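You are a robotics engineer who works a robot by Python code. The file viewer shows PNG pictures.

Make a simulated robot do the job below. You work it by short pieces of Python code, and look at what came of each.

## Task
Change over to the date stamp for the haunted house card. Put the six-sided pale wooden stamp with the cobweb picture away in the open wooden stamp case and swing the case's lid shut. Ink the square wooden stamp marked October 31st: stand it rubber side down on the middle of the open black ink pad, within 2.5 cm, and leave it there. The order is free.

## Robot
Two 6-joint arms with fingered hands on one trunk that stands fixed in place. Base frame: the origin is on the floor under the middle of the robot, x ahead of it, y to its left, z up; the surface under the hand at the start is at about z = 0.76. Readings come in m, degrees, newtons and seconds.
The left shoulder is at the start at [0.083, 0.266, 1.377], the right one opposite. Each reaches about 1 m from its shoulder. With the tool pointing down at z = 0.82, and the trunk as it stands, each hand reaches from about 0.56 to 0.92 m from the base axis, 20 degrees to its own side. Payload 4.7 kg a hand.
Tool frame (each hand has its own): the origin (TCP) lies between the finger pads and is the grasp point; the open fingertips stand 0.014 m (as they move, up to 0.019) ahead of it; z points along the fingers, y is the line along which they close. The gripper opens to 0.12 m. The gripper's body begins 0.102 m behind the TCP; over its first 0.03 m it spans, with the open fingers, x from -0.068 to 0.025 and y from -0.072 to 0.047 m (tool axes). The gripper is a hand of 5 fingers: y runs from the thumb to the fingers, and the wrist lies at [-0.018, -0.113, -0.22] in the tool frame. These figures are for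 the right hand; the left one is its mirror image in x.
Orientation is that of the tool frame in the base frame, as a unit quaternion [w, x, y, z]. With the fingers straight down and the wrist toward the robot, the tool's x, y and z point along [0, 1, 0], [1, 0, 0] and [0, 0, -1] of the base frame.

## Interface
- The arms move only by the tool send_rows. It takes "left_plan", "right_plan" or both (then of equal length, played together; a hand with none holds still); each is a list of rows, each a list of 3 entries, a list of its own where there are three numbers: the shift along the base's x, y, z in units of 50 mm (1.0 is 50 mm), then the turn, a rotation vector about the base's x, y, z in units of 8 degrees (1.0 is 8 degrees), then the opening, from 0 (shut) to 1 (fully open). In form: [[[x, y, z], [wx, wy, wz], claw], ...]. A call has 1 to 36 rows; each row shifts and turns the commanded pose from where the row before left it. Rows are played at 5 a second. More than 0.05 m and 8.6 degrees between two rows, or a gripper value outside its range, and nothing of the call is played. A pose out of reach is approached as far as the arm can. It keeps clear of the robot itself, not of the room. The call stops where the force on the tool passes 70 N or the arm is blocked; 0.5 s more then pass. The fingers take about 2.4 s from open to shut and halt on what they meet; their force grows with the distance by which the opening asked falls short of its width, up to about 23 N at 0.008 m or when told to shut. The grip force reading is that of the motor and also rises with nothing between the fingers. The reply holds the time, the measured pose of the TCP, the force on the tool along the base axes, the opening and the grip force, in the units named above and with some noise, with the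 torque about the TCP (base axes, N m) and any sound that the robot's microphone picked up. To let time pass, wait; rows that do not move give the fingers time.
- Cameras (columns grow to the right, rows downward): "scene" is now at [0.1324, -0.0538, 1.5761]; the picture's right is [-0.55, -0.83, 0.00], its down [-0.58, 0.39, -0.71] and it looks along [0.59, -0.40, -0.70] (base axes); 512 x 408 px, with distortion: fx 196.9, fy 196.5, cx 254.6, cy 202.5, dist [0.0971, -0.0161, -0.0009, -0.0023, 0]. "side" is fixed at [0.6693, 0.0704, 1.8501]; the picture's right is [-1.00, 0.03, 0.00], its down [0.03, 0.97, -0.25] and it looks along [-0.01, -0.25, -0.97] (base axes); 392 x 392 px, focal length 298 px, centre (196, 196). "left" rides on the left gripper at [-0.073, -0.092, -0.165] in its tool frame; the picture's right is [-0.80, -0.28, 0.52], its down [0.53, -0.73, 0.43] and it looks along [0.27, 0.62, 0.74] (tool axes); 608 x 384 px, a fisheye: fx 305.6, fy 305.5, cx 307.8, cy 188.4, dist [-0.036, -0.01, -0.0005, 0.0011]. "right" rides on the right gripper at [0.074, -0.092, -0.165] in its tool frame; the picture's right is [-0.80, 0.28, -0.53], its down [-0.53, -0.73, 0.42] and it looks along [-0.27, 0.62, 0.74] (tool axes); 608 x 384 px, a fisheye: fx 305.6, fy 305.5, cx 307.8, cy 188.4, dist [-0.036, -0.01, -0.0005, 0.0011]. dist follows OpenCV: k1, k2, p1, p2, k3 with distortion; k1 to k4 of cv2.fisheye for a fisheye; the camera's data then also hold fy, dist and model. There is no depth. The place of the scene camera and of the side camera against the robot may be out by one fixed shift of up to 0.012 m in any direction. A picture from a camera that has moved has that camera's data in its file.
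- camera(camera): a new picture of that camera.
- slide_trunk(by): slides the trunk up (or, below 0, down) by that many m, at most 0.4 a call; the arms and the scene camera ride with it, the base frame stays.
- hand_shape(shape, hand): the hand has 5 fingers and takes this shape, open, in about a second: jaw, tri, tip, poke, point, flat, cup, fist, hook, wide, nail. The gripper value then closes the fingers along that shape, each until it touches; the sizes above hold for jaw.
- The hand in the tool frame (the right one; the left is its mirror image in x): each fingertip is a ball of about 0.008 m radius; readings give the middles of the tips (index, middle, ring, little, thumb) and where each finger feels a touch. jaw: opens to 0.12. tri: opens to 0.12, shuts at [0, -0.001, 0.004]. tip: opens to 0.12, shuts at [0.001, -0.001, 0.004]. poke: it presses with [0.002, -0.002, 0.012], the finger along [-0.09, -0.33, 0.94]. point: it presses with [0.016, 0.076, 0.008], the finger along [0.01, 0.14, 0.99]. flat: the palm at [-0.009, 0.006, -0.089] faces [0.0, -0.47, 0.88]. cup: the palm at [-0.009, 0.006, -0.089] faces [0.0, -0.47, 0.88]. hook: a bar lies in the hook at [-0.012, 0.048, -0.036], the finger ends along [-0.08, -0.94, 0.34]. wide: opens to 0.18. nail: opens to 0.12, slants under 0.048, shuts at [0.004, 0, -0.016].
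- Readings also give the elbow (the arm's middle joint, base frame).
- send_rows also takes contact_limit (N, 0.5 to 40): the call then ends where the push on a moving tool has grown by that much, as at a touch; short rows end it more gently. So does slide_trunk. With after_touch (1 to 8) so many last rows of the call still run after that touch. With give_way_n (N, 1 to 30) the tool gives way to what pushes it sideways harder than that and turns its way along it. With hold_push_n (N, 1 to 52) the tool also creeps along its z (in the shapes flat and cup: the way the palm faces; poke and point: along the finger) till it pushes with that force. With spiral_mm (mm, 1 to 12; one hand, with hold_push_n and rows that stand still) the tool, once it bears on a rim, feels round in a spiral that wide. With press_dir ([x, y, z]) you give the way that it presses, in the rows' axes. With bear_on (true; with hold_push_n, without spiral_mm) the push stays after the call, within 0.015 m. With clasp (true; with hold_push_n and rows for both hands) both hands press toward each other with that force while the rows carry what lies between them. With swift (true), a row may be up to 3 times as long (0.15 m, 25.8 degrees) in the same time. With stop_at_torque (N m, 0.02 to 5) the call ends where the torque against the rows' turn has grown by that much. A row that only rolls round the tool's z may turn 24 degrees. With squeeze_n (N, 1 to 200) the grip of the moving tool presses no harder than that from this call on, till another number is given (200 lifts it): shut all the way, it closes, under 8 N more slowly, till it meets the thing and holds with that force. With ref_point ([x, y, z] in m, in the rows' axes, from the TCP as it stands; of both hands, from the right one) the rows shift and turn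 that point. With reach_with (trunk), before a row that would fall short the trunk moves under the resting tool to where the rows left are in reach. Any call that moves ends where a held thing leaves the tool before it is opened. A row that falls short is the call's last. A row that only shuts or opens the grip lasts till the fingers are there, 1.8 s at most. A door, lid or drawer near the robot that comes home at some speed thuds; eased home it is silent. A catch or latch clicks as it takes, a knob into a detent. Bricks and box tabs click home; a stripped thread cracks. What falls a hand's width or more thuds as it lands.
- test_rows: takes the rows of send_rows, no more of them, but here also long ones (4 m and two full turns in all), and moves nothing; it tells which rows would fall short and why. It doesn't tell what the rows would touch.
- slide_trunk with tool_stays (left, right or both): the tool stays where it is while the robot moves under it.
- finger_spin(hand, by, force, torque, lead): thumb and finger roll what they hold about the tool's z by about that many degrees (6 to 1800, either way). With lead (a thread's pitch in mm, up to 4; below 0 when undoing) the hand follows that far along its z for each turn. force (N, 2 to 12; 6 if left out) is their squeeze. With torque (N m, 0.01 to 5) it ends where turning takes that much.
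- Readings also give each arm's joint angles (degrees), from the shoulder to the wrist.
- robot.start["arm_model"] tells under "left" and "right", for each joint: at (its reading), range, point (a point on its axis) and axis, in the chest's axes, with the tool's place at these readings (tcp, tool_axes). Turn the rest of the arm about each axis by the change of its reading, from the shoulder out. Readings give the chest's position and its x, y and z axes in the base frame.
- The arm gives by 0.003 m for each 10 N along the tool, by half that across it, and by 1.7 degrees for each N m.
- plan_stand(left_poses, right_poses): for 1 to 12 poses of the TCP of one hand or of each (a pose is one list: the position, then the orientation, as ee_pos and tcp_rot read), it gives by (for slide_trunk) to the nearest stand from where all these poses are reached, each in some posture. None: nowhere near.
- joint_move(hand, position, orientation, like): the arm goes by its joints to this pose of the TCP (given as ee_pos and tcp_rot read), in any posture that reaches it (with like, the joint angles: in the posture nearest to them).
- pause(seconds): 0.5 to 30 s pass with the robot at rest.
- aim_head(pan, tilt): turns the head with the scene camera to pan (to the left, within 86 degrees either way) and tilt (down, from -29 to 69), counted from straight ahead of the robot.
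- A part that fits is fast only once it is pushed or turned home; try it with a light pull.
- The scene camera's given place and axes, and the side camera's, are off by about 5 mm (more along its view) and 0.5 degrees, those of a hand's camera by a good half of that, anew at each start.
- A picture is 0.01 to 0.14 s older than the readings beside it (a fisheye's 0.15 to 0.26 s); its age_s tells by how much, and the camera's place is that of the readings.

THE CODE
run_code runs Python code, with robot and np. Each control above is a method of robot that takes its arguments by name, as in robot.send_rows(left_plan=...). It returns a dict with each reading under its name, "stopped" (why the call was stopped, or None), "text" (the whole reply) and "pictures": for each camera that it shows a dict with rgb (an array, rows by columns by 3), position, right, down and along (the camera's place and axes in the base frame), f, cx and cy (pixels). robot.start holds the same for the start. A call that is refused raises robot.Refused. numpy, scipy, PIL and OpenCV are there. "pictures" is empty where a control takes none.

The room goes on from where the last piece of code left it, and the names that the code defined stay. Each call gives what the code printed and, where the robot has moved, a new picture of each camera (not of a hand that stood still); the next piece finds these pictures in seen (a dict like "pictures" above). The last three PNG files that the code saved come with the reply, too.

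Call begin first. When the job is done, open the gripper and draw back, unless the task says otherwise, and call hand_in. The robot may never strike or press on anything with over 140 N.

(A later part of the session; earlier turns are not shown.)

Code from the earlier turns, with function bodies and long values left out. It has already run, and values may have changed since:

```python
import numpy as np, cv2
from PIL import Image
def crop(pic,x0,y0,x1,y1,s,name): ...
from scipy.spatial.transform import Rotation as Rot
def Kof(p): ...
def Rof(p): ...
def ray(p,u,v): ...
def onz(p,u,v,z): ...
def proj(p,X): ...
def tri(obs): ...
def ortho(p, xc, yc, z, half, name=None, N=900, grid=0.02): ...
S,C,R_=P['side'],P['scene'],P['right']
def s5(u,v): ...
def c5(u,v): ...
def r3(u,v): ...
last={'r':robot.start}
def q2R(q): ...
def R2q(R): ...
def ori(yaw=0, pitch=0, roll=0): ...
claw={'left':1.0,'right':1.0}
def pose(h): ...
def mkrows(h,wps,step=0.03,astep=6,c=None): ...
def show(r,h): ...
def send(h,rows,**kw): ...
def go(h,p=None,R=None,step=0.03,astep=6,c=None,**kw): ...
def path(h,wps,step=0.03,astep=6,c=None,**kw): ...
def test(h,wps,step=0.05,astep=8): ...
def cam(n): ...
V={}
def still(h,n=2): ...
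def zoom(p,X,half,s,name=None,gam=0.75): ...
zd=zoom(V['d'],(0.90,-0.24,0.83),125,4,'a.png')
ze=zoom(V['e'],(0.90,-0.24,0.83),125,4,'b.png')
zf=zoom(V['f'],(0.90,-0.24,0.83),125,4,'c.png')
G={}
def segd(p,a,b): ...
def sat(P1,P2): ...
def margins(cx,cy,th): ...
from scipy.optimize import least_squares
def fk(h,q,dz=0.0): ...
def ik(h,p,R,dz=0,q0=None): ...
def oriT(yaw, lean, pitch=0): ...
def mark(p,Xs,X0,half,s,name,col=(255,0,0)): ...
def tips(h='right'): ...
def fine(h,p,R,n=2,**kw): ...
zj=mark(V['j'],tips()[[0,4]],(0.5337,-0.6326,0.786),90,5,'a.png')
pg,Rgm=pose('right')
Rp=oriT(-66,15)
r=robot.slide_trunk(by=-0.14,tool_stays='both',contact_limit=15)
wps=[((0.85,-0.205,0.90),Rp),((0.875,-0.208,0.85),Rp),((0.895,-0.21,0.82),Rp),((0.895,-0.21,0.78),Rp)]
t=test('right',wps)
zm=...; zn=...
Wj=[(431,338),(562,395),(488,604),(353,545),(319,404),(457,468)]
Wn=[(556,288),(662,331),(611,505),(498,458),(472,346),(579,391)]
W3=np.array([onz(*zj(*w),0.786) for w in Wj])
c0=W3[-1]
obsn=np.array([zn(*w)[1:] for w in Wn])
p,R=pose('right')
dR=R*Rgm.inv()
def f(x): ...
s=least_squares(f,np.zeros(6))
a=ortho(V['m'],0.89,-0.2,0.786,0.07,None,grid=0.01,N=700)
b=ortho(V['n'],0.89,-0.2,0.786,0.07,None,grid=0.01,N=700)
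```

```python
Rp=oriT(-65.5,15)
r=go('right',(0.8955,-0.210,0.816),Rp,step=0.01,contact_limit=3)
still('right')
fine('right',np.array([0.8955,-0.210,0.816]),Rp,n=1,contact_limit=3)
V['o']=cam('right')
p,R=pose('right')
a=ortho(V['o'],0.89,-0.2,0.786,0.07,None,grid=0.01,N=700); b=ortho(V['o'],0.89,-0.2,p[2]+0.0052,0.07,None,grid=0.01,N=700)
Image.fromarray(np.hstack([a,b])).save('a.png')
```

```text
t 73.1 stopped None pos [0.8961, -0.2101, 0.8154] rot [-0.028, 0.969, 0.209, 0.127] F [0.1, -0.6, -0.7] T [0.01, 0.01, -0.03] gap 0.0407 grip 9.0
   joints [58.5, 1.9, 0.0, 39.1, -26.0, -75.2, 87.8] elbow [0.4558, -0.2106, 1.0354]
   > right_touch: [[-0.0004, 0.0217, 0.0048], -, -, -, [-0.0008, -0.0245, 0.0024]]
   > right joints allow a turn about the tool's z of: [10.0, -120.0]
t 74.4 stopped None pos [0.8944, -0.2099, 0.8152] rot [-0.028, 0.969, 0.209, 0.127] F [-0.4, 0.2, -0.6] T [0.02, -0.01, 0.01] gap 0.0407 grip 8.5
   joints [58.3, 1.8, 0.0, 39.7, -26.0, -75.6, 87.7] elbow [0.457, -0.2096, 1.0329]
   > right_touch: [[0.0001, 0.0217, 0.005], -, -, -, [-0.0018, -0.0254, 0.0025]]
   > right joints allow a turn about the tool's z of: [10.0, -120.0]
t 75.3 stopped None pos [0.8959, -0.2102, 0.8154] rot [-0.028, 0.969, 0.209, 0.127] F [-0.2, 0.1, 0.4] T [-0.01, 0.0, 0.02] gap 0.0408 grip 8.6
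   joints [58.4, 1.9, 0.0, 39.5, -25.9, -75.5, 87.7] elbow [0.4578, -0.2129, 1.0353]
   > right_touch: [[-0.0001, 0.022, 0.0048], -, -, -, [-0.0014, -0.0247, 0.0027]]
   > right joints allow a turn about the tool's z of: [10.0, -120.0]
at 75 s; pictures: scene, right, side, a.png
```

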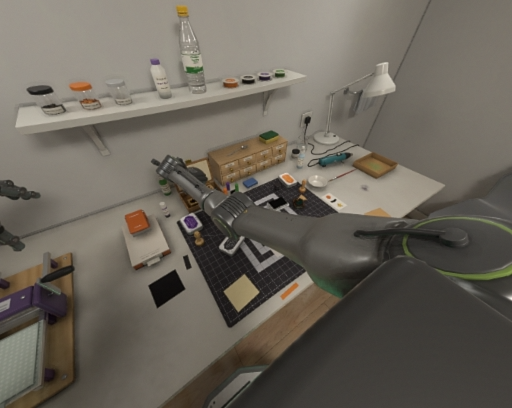

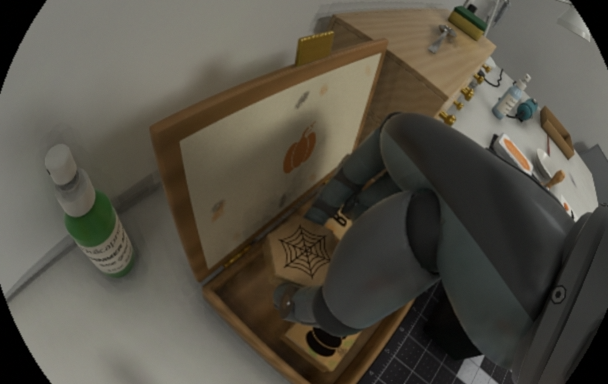

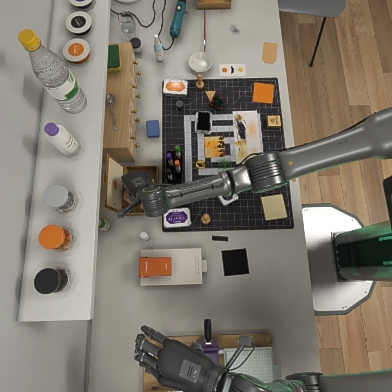

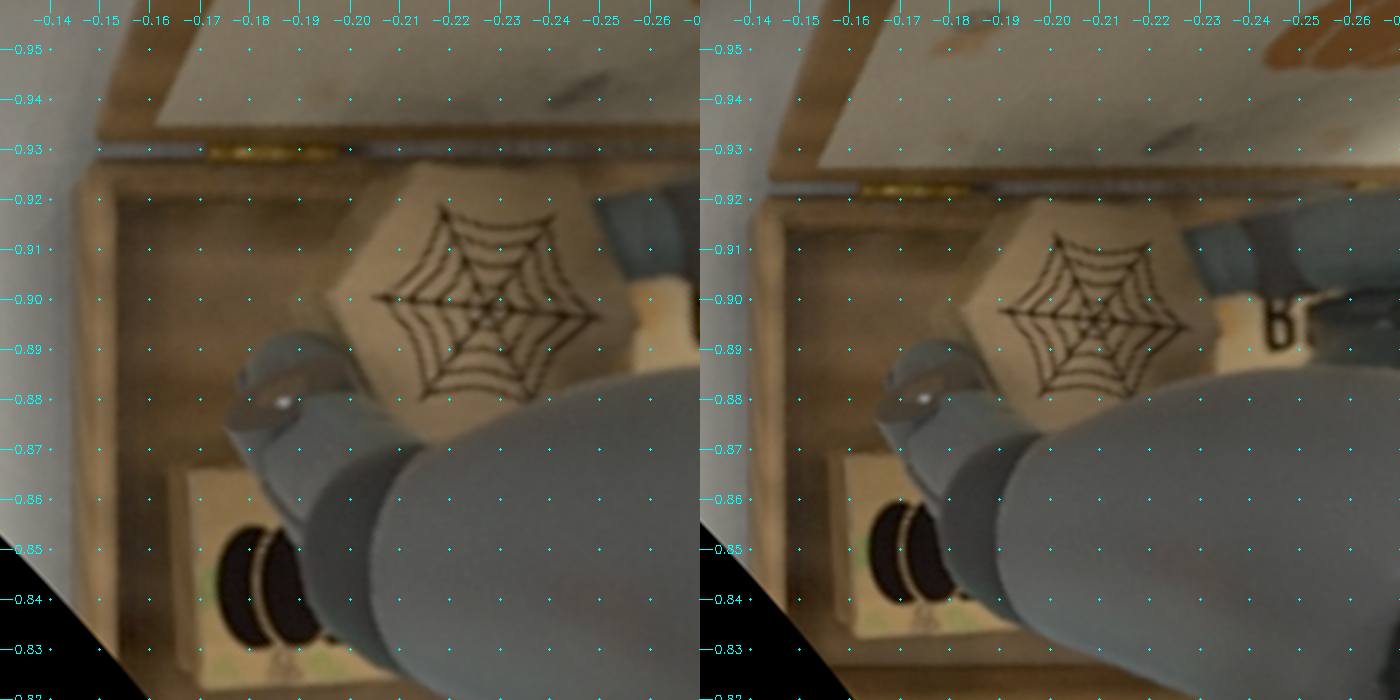

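```python
def rel(h,d,n,c=None,w=(0,0,0),**kw):
    cl=claw[h] if c is None else c
    return send(h,[[list(map(float,np.array(d)/n/0.05)),list(map(float,np.array(w)/n/8)),cl]]*n,**kw)
r=rel('right',(-0.001,0.001,-0.008),2,contact_limit=2.5)
r=rel('right',(0,0,-0.016),6,contact_limit=2.5)
still('right',3); print(last['r'].get('right_mean force'))
V['p']=cam('right')
p,R=pose('right')
a=ortho(V['p'],0.89,-0.2,0.786,0.07,None,grid=0.01,N=700); b=ortho(V['p'],0.89,-0.2,p[2]+0.0052,0.07,None,grid=0.01,N=700)
Image.fromarray(np.hstack([a,b])).save('a.png')
```

```text
t 76.2 stopped None pos [0.8952, -0.2081, 0.8085] rot [-0.028, 0.969, 0.209, 0.127] F [0.3, -0.4, -0.6] T [-0.03, 0.03, 0.01] gap 0.042 grip 8.8
   joints [58.3, 1.7, 0.0, 38.4, -26.2, -74.5, 88.3] elbow [0.4568, -0.2114, 1.031]
   > right_touch: [[0.0002, 0.0224, 0.004], -, -, -, [-0.0008, -0.025, 0.0024]]
   > right joints allow a turn about the tool's z of: [10.0, -120.0]
t 77.9 stopped None pos [0.896, -0.2102, 0.7916] rot [-0.028, 0.969, 0.209, 0.127] F [0.3, -0.3, 0.1] T [0.0, 0.04, -0.03] gap 0.042 grip 8.8
   joints [58.6, 1.7, 0.0, 35.0, -26.7, -71.7, 89.9] elbow [0.4561, -0.21, 1.0345]
   > right_touch: [[0.0004, 0.0219, 0.0039], -, -, -, [-0.0011, -0.0247, 0.0041]]
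   > right joints allow a turn about the tool's z of: [10.0, -120.0]
t 78.5 stopped None pos [0.896, -0.2102, 0.7918] rot [-0.028, 0.969, 0.209, 0.127] F [0.7, 0.2, 0.9] T [-0.01, 0.04, -0.02] gap 0.042 grip 9.0
   joints [58.6, 1.7, 0.0, 35.0, -26.7, -71.7, 89.9] elbow [0.4561, -0.21, 1.0345]
   > right_touch: [[-0.0002, 0.0225, 0.004], -, -, -, [-0.0011, -0.025, 0.003]]
   > right joints allow a turn about the tool's z of: [10.0, -120.0]
[-0.04, -0.24, -0.22]
at 79 s; pictures: scene, right, side, a.png
```

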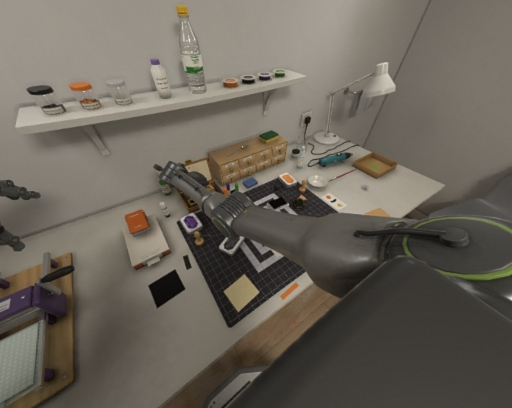

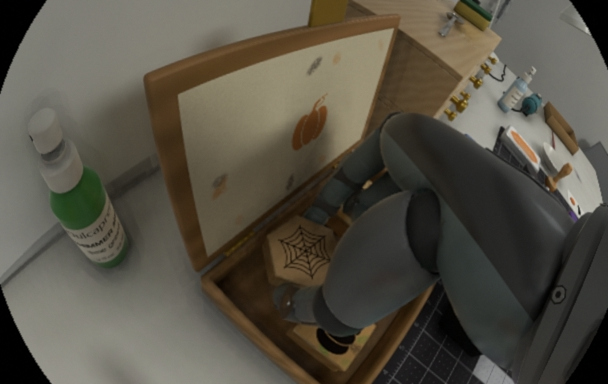

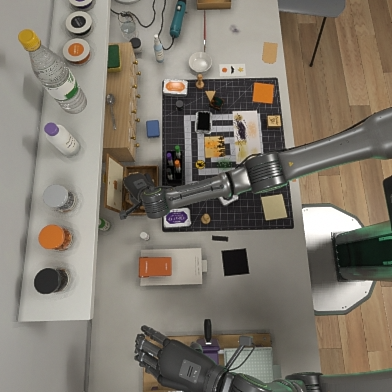

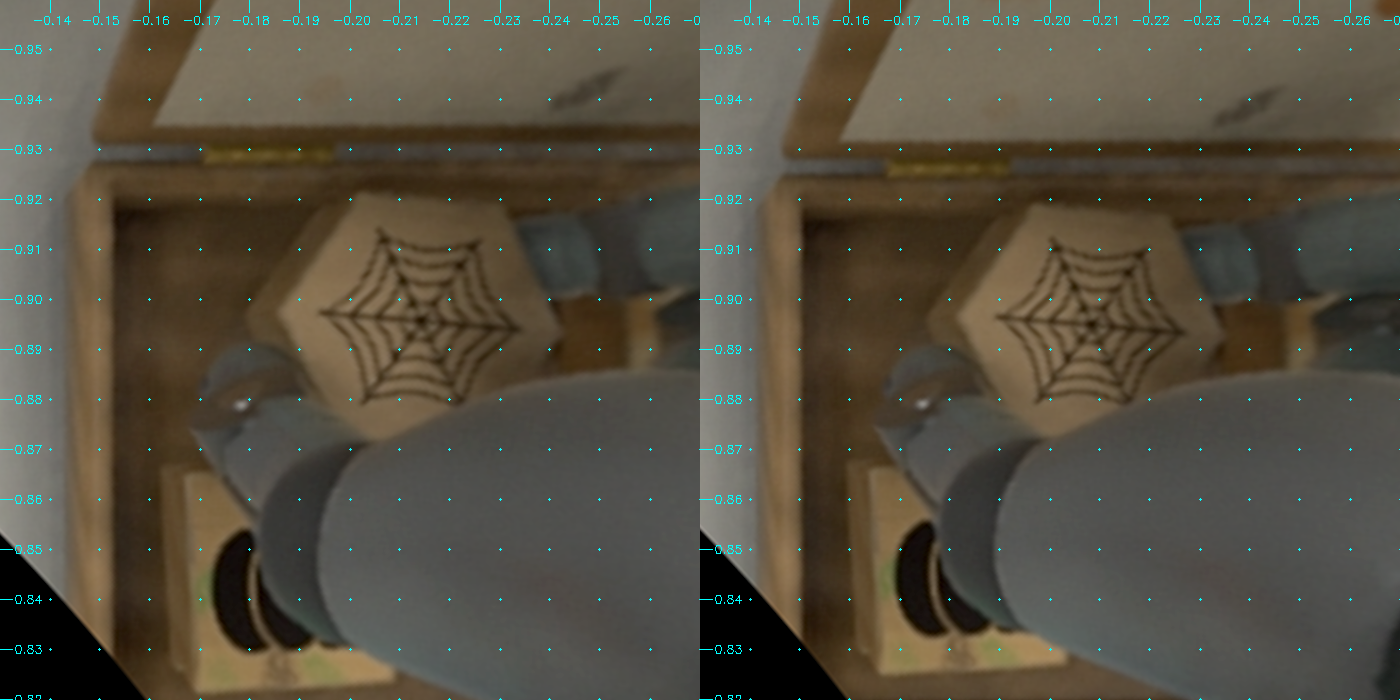

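```python
r=rel('right',(0,0,-0.015),10,contact_limit=2.0)
still('right',3); print(last['r'].get('right_mean force'))
V['q']=cam('right')
p,R=pose('right')
a=ortho(V['q'],0.89,-0.2,0.786,0.07,'a.png',grid=0.01,N=800)
```

```text
t 80.8 stopped stopped in row 9 (right hand): the force on the tool changed by as much as was asked; the commanded pose now lies on the row's line, as far along as the tool got pos [0.8957, -0.2092, 0.7833] rot [-0.029, 0.969, 0.209, 0.127] F [-0.2, 0.1, 0.0] T [0.04, 0.04, -0.01] gap 0.0419 grip 8.5
   joints [59.2, 1.5, 0.0, 32.3, -27.0, -69.9, 91.1] elbow [0.4561, -0.2045, 1.0387]
   > right_touch: [[0.0003, 0.0224, 0.0034], -, -, -, [-0.0012, -0.0238, 0.0029]]
   > right joints allow a turn about the tool's z of: [0.0, -110.0]
   > stopped in row 9 (right hand): the force on the tool changed by as much as was asked; the commanded pose now lies on the row's line, as far along as the tool got
t 81.5 stopped None pos [0.8956, -0.2091, 0.7833] rot [-0.029, 0.969, 0.209, 0.127] F [-0.3, -0.5, -0.9] T [0.02, 0.02, -0.02] gap 0.0419 grip 8.8
   joints [59.2, 1.5, 0.0, 32.3, -27.0, -69.9, 91.1] elbow [0.4561, -0.2045, 1.0387]
   > right_touch: [[0.0004, 0.0223, 0.0039], -, -, -, [-0.0006, -0.0237, 0.0031]]
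   > right joints allow a turn about the tool's z of: [0.0, -110.0]
[0.38, -0.08, 0.18]
at 82 s; pictures: scene, right, side, a.png
```

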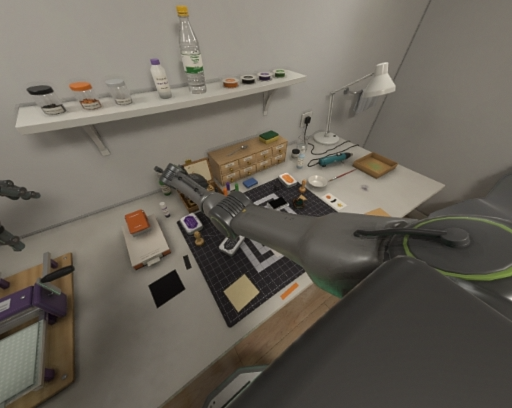

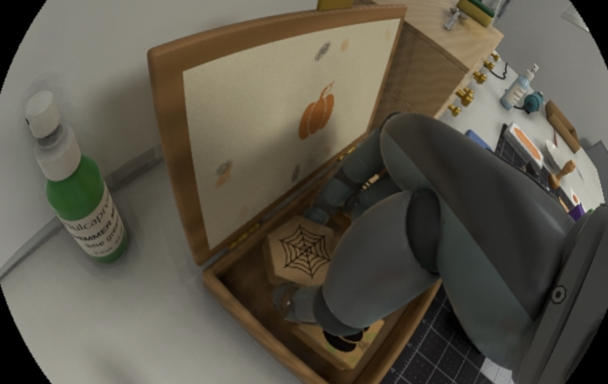

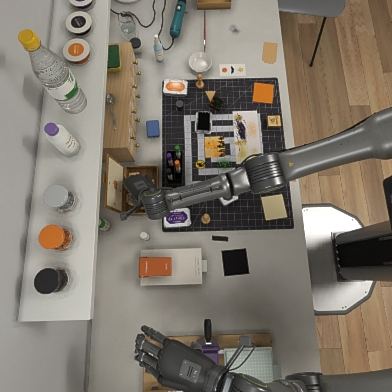

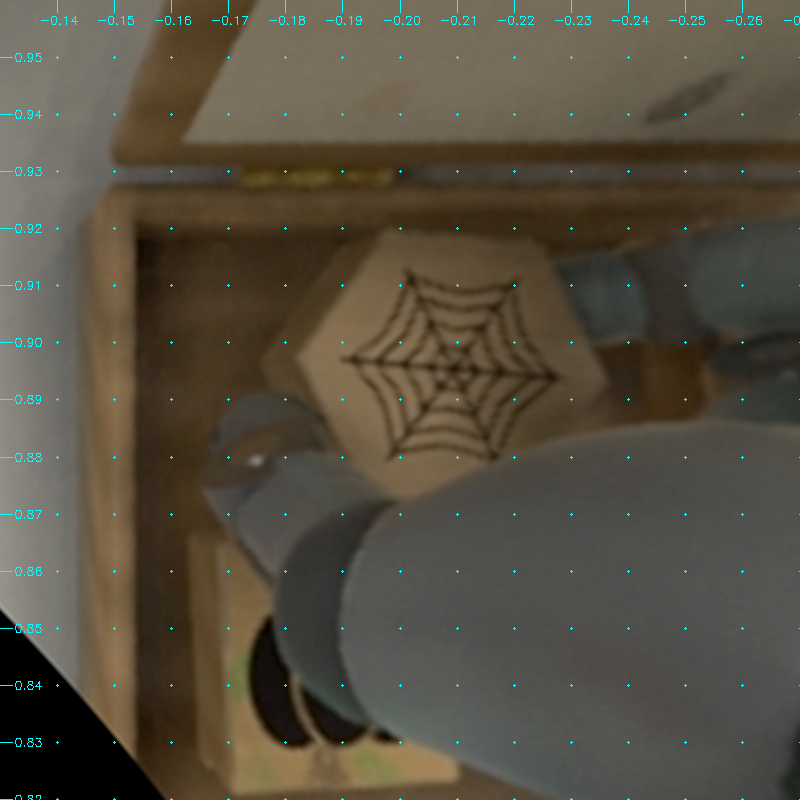

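```python
r=send('right',[[[0,0,0],[0,0,0],0.44]]*4); print(r['right_fingertips'])
if 'right_touch' not in r or not r.get('right_touch') or str(r.get('right_touch')).count('[')<=1:
    r=rel('right',(-0.001,0,0.025),8,contact_limit=3)
    r=rel('right',(-0.02,0,0.04),4,contact_limit=3)
    still('right')
    V['r']=cam('right')
    ortho(V['r'],0.87,-0.22,0.786,0.09,'a.png',grid=0.01,N=900)
```

```text
t 83.3 stopped None pos [0.8956, -0.209, 0.7834] rot [-0.028, 0.969, 0.209, 0.127] F [-0.7, -0.1, 0.3] T [0.03, 0.0, 0.01] gap 0.0524 grip 0.0
   joints [59.2, 1.5, 0.0, 32.3, -27.1, -69.9, 91.2] elbow [0.4561, -0.2045, 1.0387]
   > right joints allow a turn about the tool's z of: [0.0, -110.0]
[[0.0008, 0.0336, 0.0047], [-0.0099, -0.003, -0.0681], [-0.0292, -0.0057, -0.0758], [-0.044, -0.0076, -0.0821], [-0.0012, -0.0365, 0.0041]]
t 85.3 stopped None pos [0.8949, -0.2087, 0.8076] rot [-0.029, 0.969, 0.209, 0.127] F [-0.8, -0.1, 0.0] T [0.0, -0.01, 0.0] gap 0.0536 grip 0.0
   joints [58.2, 1.8, 0.0, 38.4, -26.2, -74.4, 88.4] elbow [0.4547, -0.2116, 1.0312]
   > right joints allow a turn about the tool's z of: [10.0, -120.0]
t 88.3 stopped None pos [0.8745, -0.2097, 0.8479] rot [-0.028, 0.969, 0.209, 0.127] F [-0.3, 0.7, -1.3] T [0.0, 0.0, 0.01] gap 0.0536 grip 0.0
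   joints [54.5, 1.5, 0.0, 53.3, -26.1, -84.3, 82.8] elbow [0.4409, -0.2175, 1.0084]
   > right joints allow a turn about the tool's z of: [30.0, -140.0]
t 88.7 stopped None pos [0.8745, -0.2095, 0.848] rot [-0.028, 0.969, 0.209, 0.127] F [-0.2, 0.0, 0.0] T [0.03, -0.01, -0.02] gap 0.0536 grip 0.1
   joints [54.5, 1.5, 0.0, 53.3, -26.1, -84.3, 82.8] elbow [0.4409, -0.2175, 1.0084]
   > right joints allow a turn about the tool's z of: [30.0, -140.0]
at 89 s; pictures: scene, right, side, a.png
```

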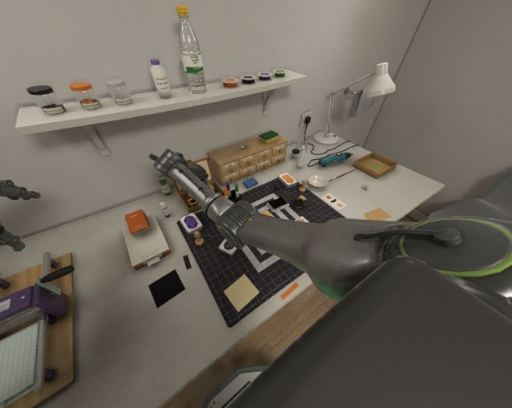

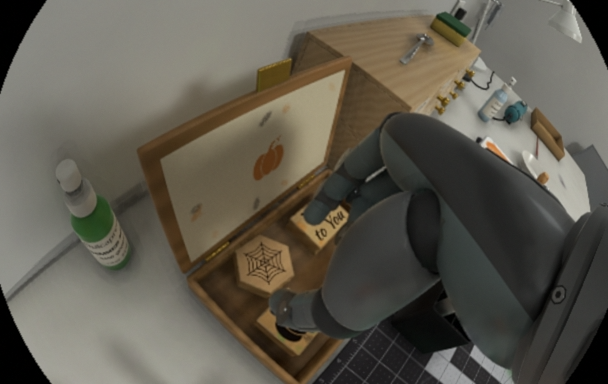

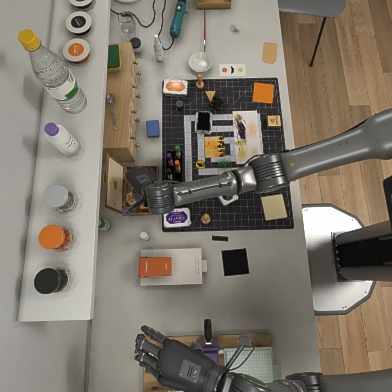

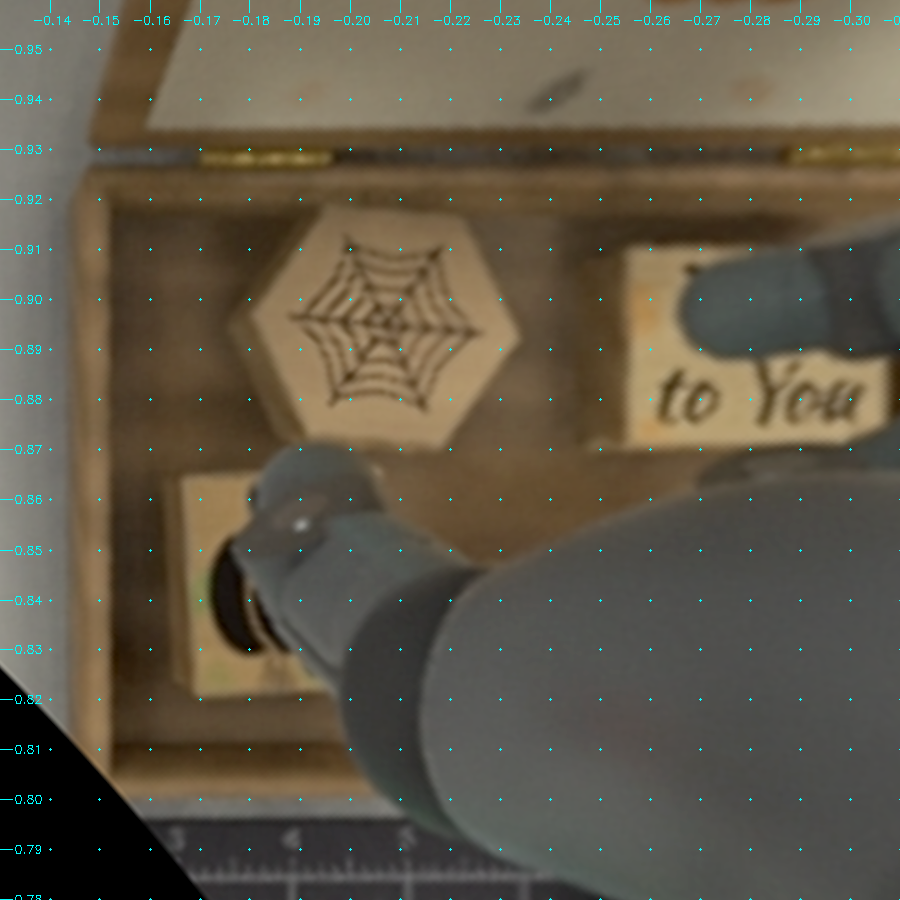

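```python
print('black pen',tri([zd(362,915),(V['tip'],254,149),r3(338,75)]))
print('lid TL',tri([zd(438,70),ze(412,26),(V['n'],140,151),(V['o'],151,130),(V['q'],149,55)]))
print('lid TR',tri([zd(940,403),(V['n'],350,61),(V['o'],387,43),(V['q'],406,9)]))
HG=np.array([0.929,0.789]); YL=-0.195; YAW=-12
def lidpt(th,r,s):
    t=np.radians(th); v=HG+r*np.array([-np.cos(t),np.sin(t)])+s*np.array([np.sin(t),np.cos(t)]); return np.array([v[0],YL,v[1]])
def tcp_for(tip,R,which,D):
    off=np.array([0,(D/2-0.001) if which=='i' else -(D/2+0.001),0.0042]); return tip-R.apply(off)
D=0.036
def arc_i(th,phi,r=0.112,s=0.016,D=0.036):
    R=ori(YAW,phi); return tcp_for(lidpt(th,r,s),R,'i',D),R
for th,phi in ((103,12),(90,16),(75,22),(60,28),(45,32),(30,32),(15,32),(0,32)):
    p,R=arc_i(th,phi); q,e=ik('right',p,R,-0.137); pp=fk('right',q,-0.137)[2]
    print(th,p,np.round(q),round(e,4),'elbow',pp[3],'wrist',pp[5])
p0,R0=arc_i(103,12,r=0.15,s=0.02)
test('right',[((0.85,-0.2,0.92),oriT(-50,10)),((0.86,-0.195,0.955),R0),((p0[0],p0[1],0.955),R0),(p0,R0),arc_i(103,12,s=0.02)])
```

```text
black pen (array([ 0.7528, -0.2721,  0.8908]), [0.0019, 0.001, 0.0012])
lid TL (array([ 0.9579, -0.1483,  0.9109]), [0.0004, 0.0018, 0.0003, 0.0009, 0.0007])
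lid TR (array([ 0.9552, -0.3329,  0.9111]), [0.0007, 0.0014, 0.0012, 0.0006])
103 [ 0.9527 -0.1914  0.8951] [ 62.   6.   0.  40. -10. -55.  29.] 0.0 elbow [ 0.4743 -0.2363  1.0633] wrist [ 0.7956 -0.1762  1.087 ]
90 [ 0.9279 -0.1914  0.9004] [ 54.   5.   0.  56. -13. -60.  28.] 0.0 elbow [ 0.4451 -0.2413  1.0113] wrist [ 0.7581 -0.1735  1.0808]
75 [ 0.8985 -0.1914  0.8989] [ 46.   3.   0.  69. -18. -60.  27.] 0.0 elbow [ 0.4067 -0.2389  0.9613] wrist [ 0.7112 -0.1698  1.0606]
60 [ 0.8702 -0.1915  0.8897] [ 39.  -0.   0.  78. -23. -56.  27.] 0.0 elbow [ 0.3655 -0.2312  0.9211] wrist [ 0.6674 -0.1666  1.031 ]
45 [ 0.8448 -0.1915  0.8741] [ 33.  -2.   0.  83. -27. -51.  27.] 0.0 elbow [ 0.3288 -0.2227  0.8931] wrist [ 0.6328 -0.1647  1.0008]
30 [ 0.8237 -0.1915  0.8534] [ 30.  -4.   0.  86. -28. -50.  26.] 0.0 elbow [ 0.3049 -0.2175  0.878 ] wrist [ 0.6117 -0.1647  0.9801]
15 [ 0.8087 -0.1915  0.828 ] [ 26.  -5.   0.  86. -30. -47.  27.] 0.0 elbow [ 0.2848 -0.2135  0.8668] wrist [ 0.5967 -0.1647  0.9547]
0 [ 0.8007 -0.1915  0.7996] [ 24.  -5.   0.  84. -32. -43.  29.] 0.0 elbow [ 0.2713 -0.2118  0.86  ] wrist [ 0.5887 -0.1647  0.9262]
every row is in reach
right fingertips at the last pose, as now bent (base frame): [[0.991, -0.198, 0.896], [0.94, -0.198, 0.948], [0.929, -0.216, 0.956], [0.924, -0.228, 0.964], [0.923, -0.184, 0.882]]
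at 89 s; pictures: scene, side
```

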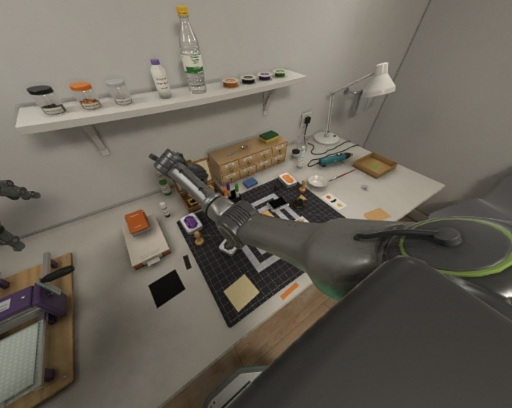

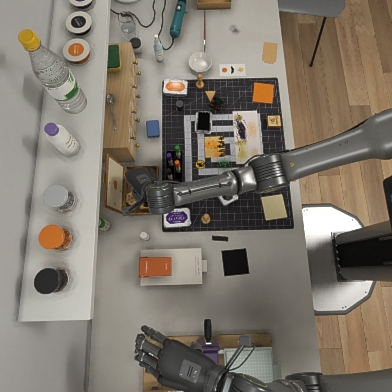

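```python
go('right',(0.84,-0.2,0.93),oriT(-45,10),step=0.02)
r=robot.slide_trunk(by=0.06,tool_stays='both'); last['r']=r; print(r['chest position'],r['stopped'])
DZ=r['chest position'][2]-1.3732
claw['right']=0.25
p1,R1=arc_i(103,18,s=0.022,D=0.046)
print(p1)
wps=[((0.86,p1[1],0.945),R1),((p1[0],p1[1],0.94),R1)]
t=test('right',wps+[(p1,R1)])
if 'every row is in reach' in t['text']:
    path('right',wps,step=0.015,contact_limit=4)
    still('right'); print(tips())
    V['s']=cam('right')
    zs=mark(V['s'],np.vstack([tips()[[0,4]],lidpt(103,0.125,0),lidpt(103,0.125,0.007),lidpt(103,0.112,0)]),lidpt(103,0.125,0),110,4,'a.png')
```

```text
t 90.3 stopped None pos [0.842, -0.2, 0.9295] rot [-0.037, 0.92, 0.383, 0.08] F [-0.2, 0.3, 0.5] T [0.01, 0.01, 0.02] gap 0.0536 grip 0.0
   joints [52.3, 4.0, 0.0, 73.8, -16.7, -94.8, 55.3] elbow [0.4341, -0.2385, 0.9981]
   > right joints allow a turn about the tool's z of: [60.0, -130.0]
[0.0066, 0.0012, 1.2921] None
[ 0.9539 -0.1904  0.8904]
every row is in reach
right fingertips at the last pose, as now bent (base frame): [[0.987, -0.198, 0.897], [0.93, -0.196, 0.943], [0.918, -0.214, 0.951], [0.912, -0.226, 0.959], [0.92, -0.184, 0.876]]
t 97.5 stopped None pos [0.9538, -0.1905, 0.9405] rot [0.121, 0.769, 0.62, 0.096] F [-0.3, 0.4, -0.9] T [0.03, -0.01, -0.03] gap 0.0291 grip 0.1
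   joints [56.3, 4.9, 0.0, 49.0, -15.4, -53.1, 31.0] elbow [0.453, -0.2386, 1.0799]
   > right joints allow a turn about the tool's z of: [40.0, -60.0]
t 97.9 stopped None pos [0.9539, -0.1906, 0.9408] rot [0.124, 0.769, 0.62, 0.097] F [-0.2, -0.1, -0.1] T [0.03, 0.02, 0.01] gap 0.0291 grip 0.0
   joints [56.3, 4.9, 0.0, 49.1, -15.4, -53.0, 31.0] elbow [0.453, -0.2386, 1.0799]
   > right joints allow a turn about the tool's z of: [40.0, -60.0]
[[ 0.9768 -0.1953  0.943 ]
 [ 0.9313 -0.196   0.9925]
 [ 0.919  -0.2123  1.0005]
 [ 0.9131 -0.2262  1.0079]
 [ 0.9325 -0.1861  0.93  ]]
a.png origin 174 157 scale 4
at 98 s; pictures: scene, right, side, a.png
```

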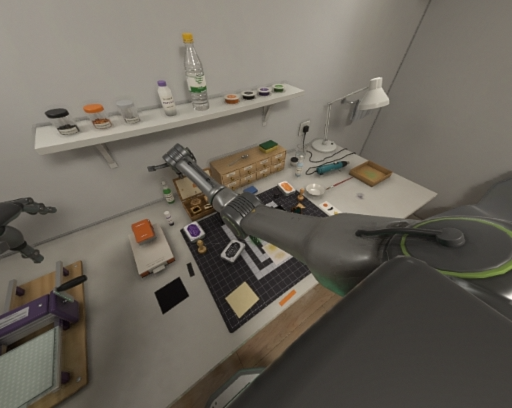

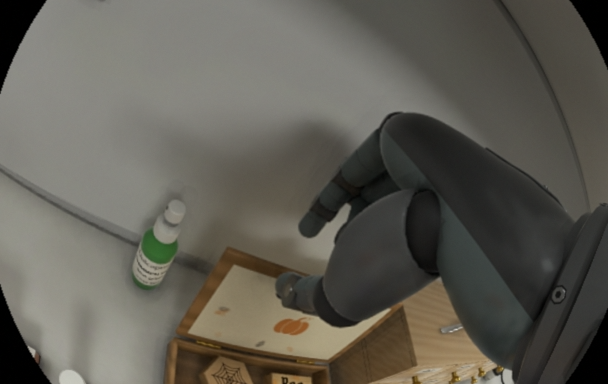

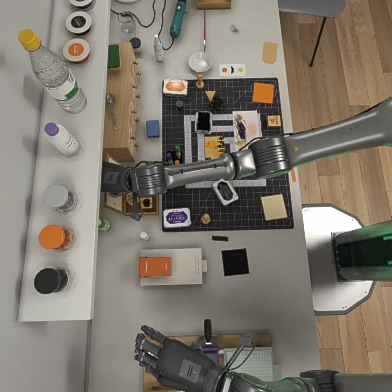

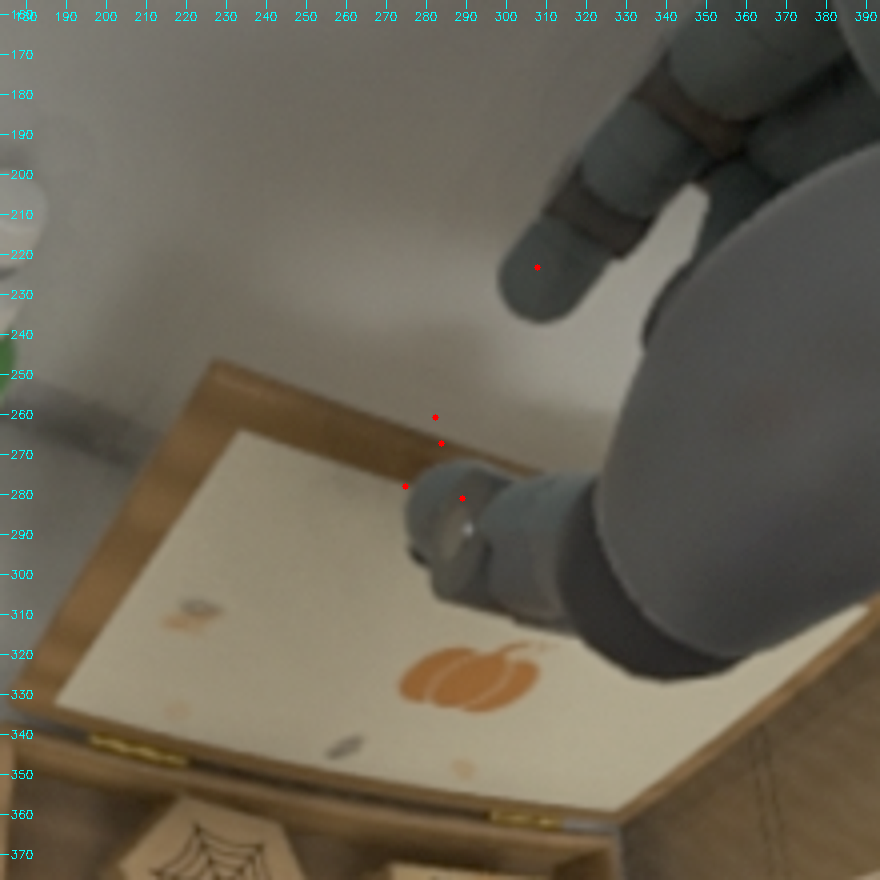

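```python
r=go('right',p1+[0.001,0,0],R1,step=0.005,contact_limit=2.5)
still('right'); print(tips())
V['t']=cam('right')
zt=mark(V['t'],np.vstack([tips()[[0,4]],lidpt(103,0.125,0),lidpt(103,0.125,0.007),lidpt(103,0.112,0)]),lidpt(103,0.125,0),110,4,'a.png')
V['tl']=cam('left')
zoom(V['tl'],(0.92,-0.2,0.86),70,6,'b.png')
```

```text
t 101.1 stopped None pos [0.9549, -0.192, 0.8926] rot [0.123, 0.766, 0.623, 0.1] F [0.5, 0.2, 2.5] T [-0.09, -0.01, 0.02] gap 0.0296 grip 0.0
   joints [55.8, 4.2, 0.0, 41.2, -18.0, -44.8, 34.3] elbow [0.4494, -0.2312, 1.0745]
   > right_touch: [-, -, [-0.0354, 0.0232, -0.0323], -, -]
   > right joints allow a turn about the tool's z of: [30.0, -50.0]
t 101.8 stopped None pos [0.9545, -0.1925, 0.8925] rot [0.123, 0.766, 0.623, 0.099] F [0.3, 0.2, 2.3] T [-0.1, 0.01, -0.03] gap 0.0299 grip 0.0
   joints [55.8, 4.2, 0.0, 41.2, -18.0, -44.8, 34.2] elbow [0.4494, -0.2312, 1.0745]
   > right_touch: [-, -, [-0.0333, 0.023, -0.0328], -, -]
   > right joints allow a turn about the tool's z of: [30.0, -50.0]
[[ 0.9774 -0.197   0.8947]
 [ 0.9319 -0.1982  0.9442]
 [ 0.9216 -0.2156  0.9517]
 [ 0.9139 -0.2287  0.9594]
 [ 0.9331 -0.1882  0.8817]]
a.png origin 218 124 scale 4
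b.png origin 425 14 scale 6
at 102 s; pictures: scene, right, side, a.png, b.png
```

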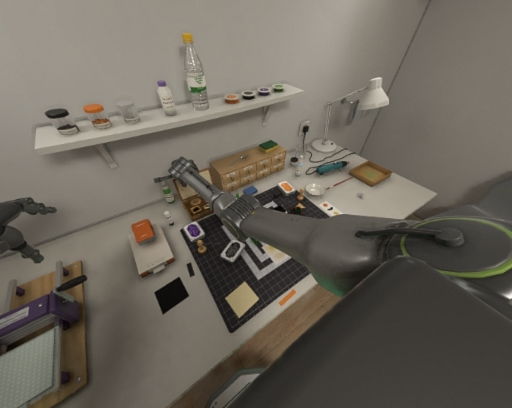

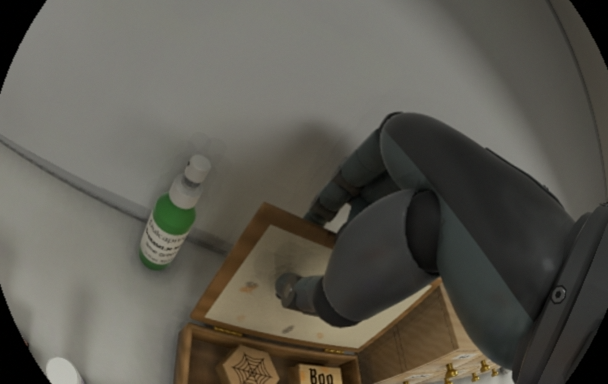

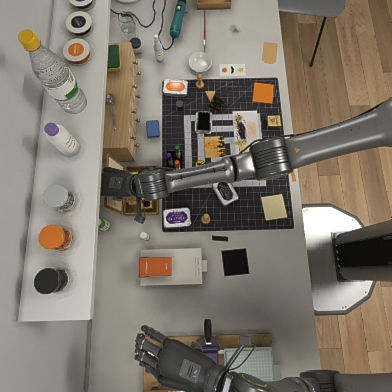

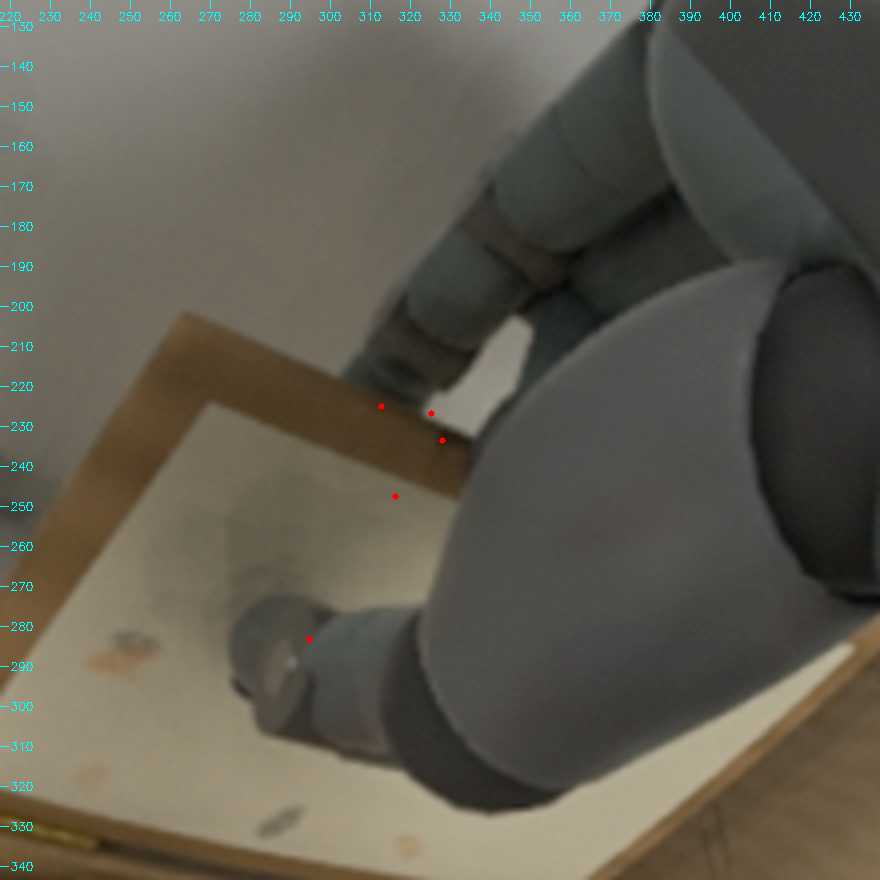

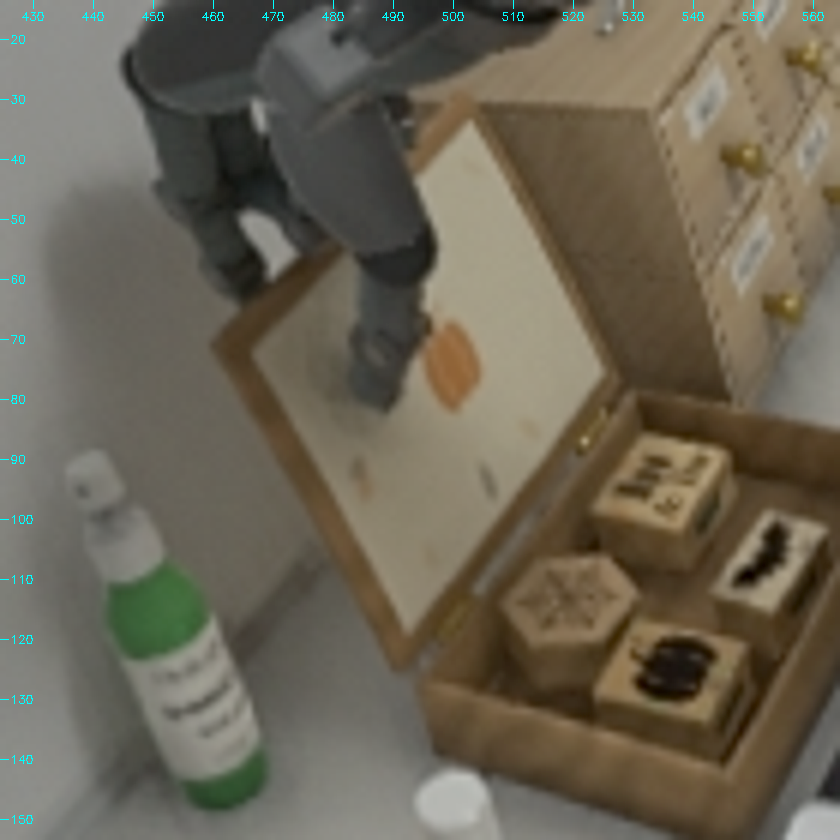

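```python
YL=-0.19
r=rel('right',(0,0.005,0.005),2)
p,R=arc_i(103,18,r=0.116,s=0.019,D=0.038)
r=go('right',p,R,step=0.003,c=0.18,contact_limit=4); still('right')
wps=[arc_i(th,np.interp(th,[65,103],[24,18]),r=0.116,s=0.014,D=0.038) for th in (100,96,92,88,84,80,76,72,68,64)]
r=path('right',wps,step=0.005,contact_limit=5)
still('right',3); print(last['r'].get('right_mean force')); print(tips())
V['u']=cam('right'); V['ul']=cam('left')
zoom(V['ul'],(0.88,-0.2,0.84),70,6,'b.png')
```

```text
t 102.8 stopped None pos [0.9528, -0.188, 0.8946] rot [0.121, 0.767, 0.623, 0.099] F [0.0, 0.0, -0.3] T [0.0, -0.01, -0.01] gap 0.0299 grip 0.1
   joints [55.6, 3.9, 0.0, 42.4, -17.9, -45.9, 34.0] elbow [0.4514, -0.2299, 1.0744]
   > right joints allow a turn about the tool's z of: [30.0, -50.0]
t 103.9 stopped None pos [0.9565, -0.184, 0.8957] rot [0.121, 0.767, 0.623, 0.099] F [-0.3, 0.5, 0.1] T [-0.01, 0.0, 0.04] gap 0.0228 grip 0.0
   joints [56.7, 3.9, 0.0, 40.4, -18.2, -45.0, 34.7] elbow [0.4534, -0.2284, 1.0822]
   > right joints allow a turn about the tool's z of: [20.0, -50.0]
t 104.4 stopped None pos [0.9567, -0.184, 0.8958] rot [0.121, 0.767, 0.623, 0.099] F [-0.1, 0.3, -0.2] T [0.0, -0.01, -0.02] gap 0.0227 grip 0.1
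   joints [56.7, 3.9, 0.0, 40.4, -18.2, -45.0, 34.7] elbow [0.4534, -0.2284, 1.0822]
   > right joints allow a turn about the tool's z of: [20.0, -50.0]
t 110.0 stopped None pos [0.8741, -0.1862, 0.8959] rot [0.161, 0.759, 0.617, 0.129] F [0.0, 0.0, 0.1] T [-0.01, 0.01, 0.02] gap 0.0227 grip 0.1
   joints [38.7, -0.5, 0.0, 73.0, -22.9, -53.8, 28.2] elbow [0.3634, -0.2288, 0.9749]
   > right joints allow a turn about the tool's z of: [80.0, -110.0]
t 110.6 stopped None pos [0.8743, -0.1863, 0.8963] rot [0.161, 0.759, 0.617, 0.129] F [-0.3, -0.1, 0.6] T [0.0, 0.0, -0.02] gap 0.0227 grip 0.1
   joints [38.8, -0.5, 0.0, 73.0, -22.9, -53.8, 28.2] elbow [0.3634, -0.2288, 0.9749]
   > right joints allow a turn about the tool's z of: [80.0, -110.0]
[-0.22, -0.1, -0.36]
[[ 0.894  -0.1893  0.899 ]
 [ 0.8455 -0.1908  0.9457]
 [ 0.8343 -0.2081  0.9532]
 [ 0.8281 -0.2219  0.9605]
 [ 0.8572 -0.1828  0.8838]]
b.png origin 445 25 scale 6
at 111 s; pictures: scene, right, side, b.png
```

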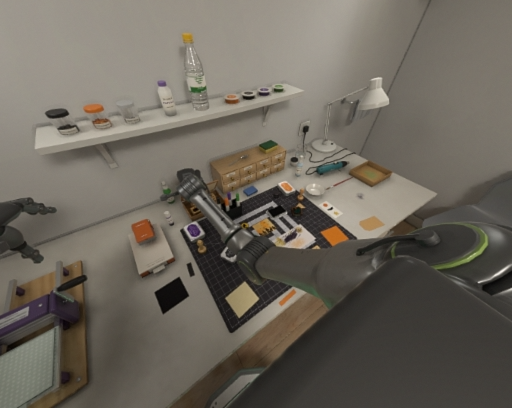

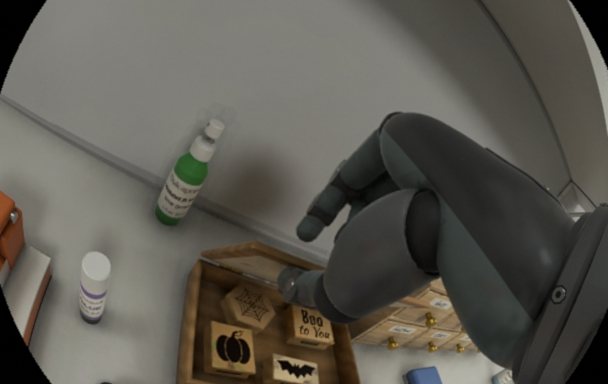

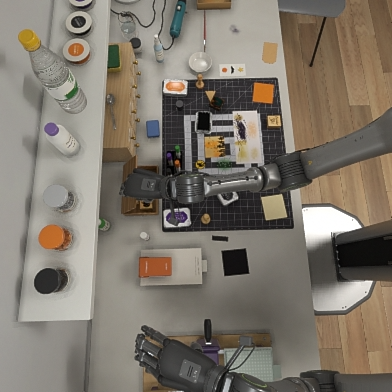

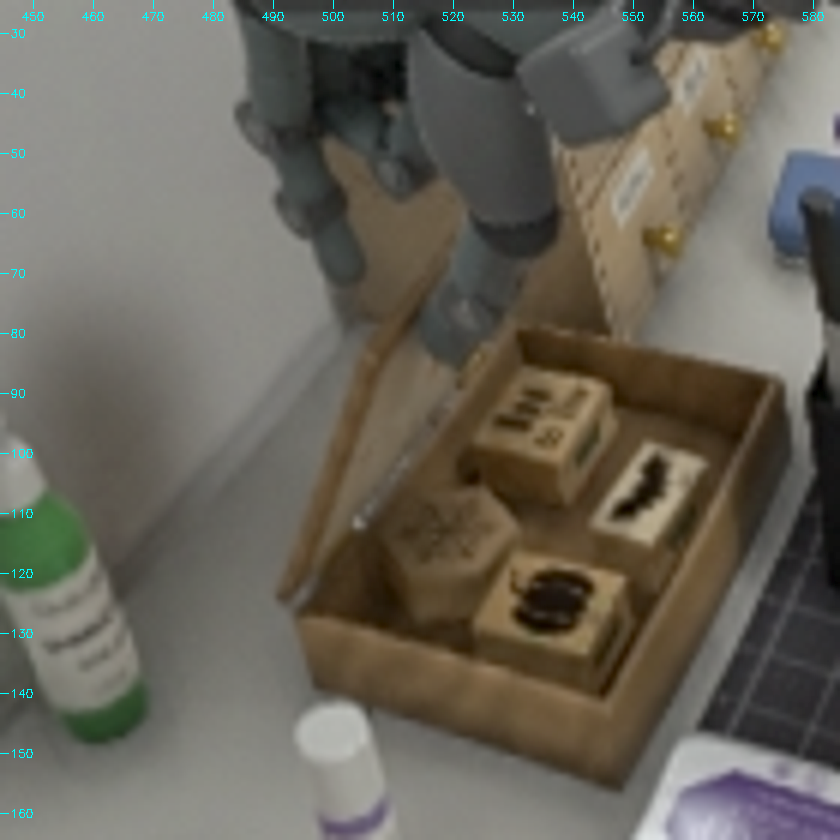

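```python
print('handle stamp top',tri([(V['tip'],121,262),(S,205.5,217),c5(217,570)]))
def thumb_pose(T,phi,cl):
    R=ori(YAW,phi); Dd=cl*0.12+0.0175
    return np.array([T[0],-0.185,T[1]])-R.apply([0,-(Dd/2+0.001),0.0042]),R
def thumb_path(seq,**kw):
    p,R=pose('right'); rows=[]
    for T,phi,cl in seq:
        p2,R2=thumb_pose(T,phi,cl)
        rows.append([list(map(float,(p2-p)/0.05)),list(map(float,(R2*R.inv()).as_rotvec(degrees=True)/8)),float(cl)]); p,R=p2,R2
    return send('right',rows,**kw)
seq=[]
for th in np.linspace(56,20,19):
    T=lidpt(th,np.interp(th,[20,48,57],[0.114,0.114,0.118]),-0.009)
    seq.append(((T[0],T[2]),np.interp(th,[20,57],[30,24]),0.18 if th>45 else (0.25 if th>33 else 0.32)))
print(seq[0],seq[-1])
r=thumb_path(seq,contact_limit=4)
still('right',3); print(last['r'].get('right_mean force')); print(tips())
V['v']=cam('right'); V['vl']=cam('left')
zoom(V['vl'],(0.85,-0.2,0.81),70,6,'b.png')
```

```text
handle stamp top (array([ 0.6306, -0.1212,  0.8236]), [0.0034, 0.004, 0.0026])
((np.float64(0.855802429416777), np.float64(0.8814252362869005)), np.float64(24.16216216216216), 0.18) ((np.float64(0.8187968599404755), np.float64(0.8195330627520531)), np.float64(30.0), 0.32)
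t 114.9 stopped None pos [0.8388, -0.1896, 0.8375] rot [0.201, 0.752, 0.606, 0.165] F [0.3, -0.5, -1.0] T [-0.01, -0.01, -0.01] gap 0.0373 grip 0.0
   joints [29.7, -3.4, 0.0, 74.3, -32.6, -41.2, 34.0] elbow [0.3067, -0.2189, 0.9318]
   > right joints allow a turn about the tool's z of: [100.0, -150.0]
t 115.6 stopped None pos [0.8387, -0.1896, 0.8375] rot [0.202, 0.752, 0.606, 0.165] F [0.1, -0.1, 0.5] T [0.01, -0.01, -0.02] gap 0.0373 grip 0.0
   joints [29.7, -3.4, 0.0, 74.3, -32.6, -41.2, 33.9] elbow [0.3067, -0.2189, 0.9318]
   > right joints allow a turn about the tool's z of: [100.0, -150.0]
[-0.22, 0.0, -0.18]
[[ 0.8643 -0.1952  0.8463]
 [ 0.8058 -0.1928  0.8839]
 [ 0.7925 -0.2102  0.89  ]
 [ 0.7854 -0.2238  0.8968]
 [ 0.8162 -0.1847  0.8202]]
b.png origin 461 41 scale 6
at 116 s; pictures: scene, right, side, b.png
```

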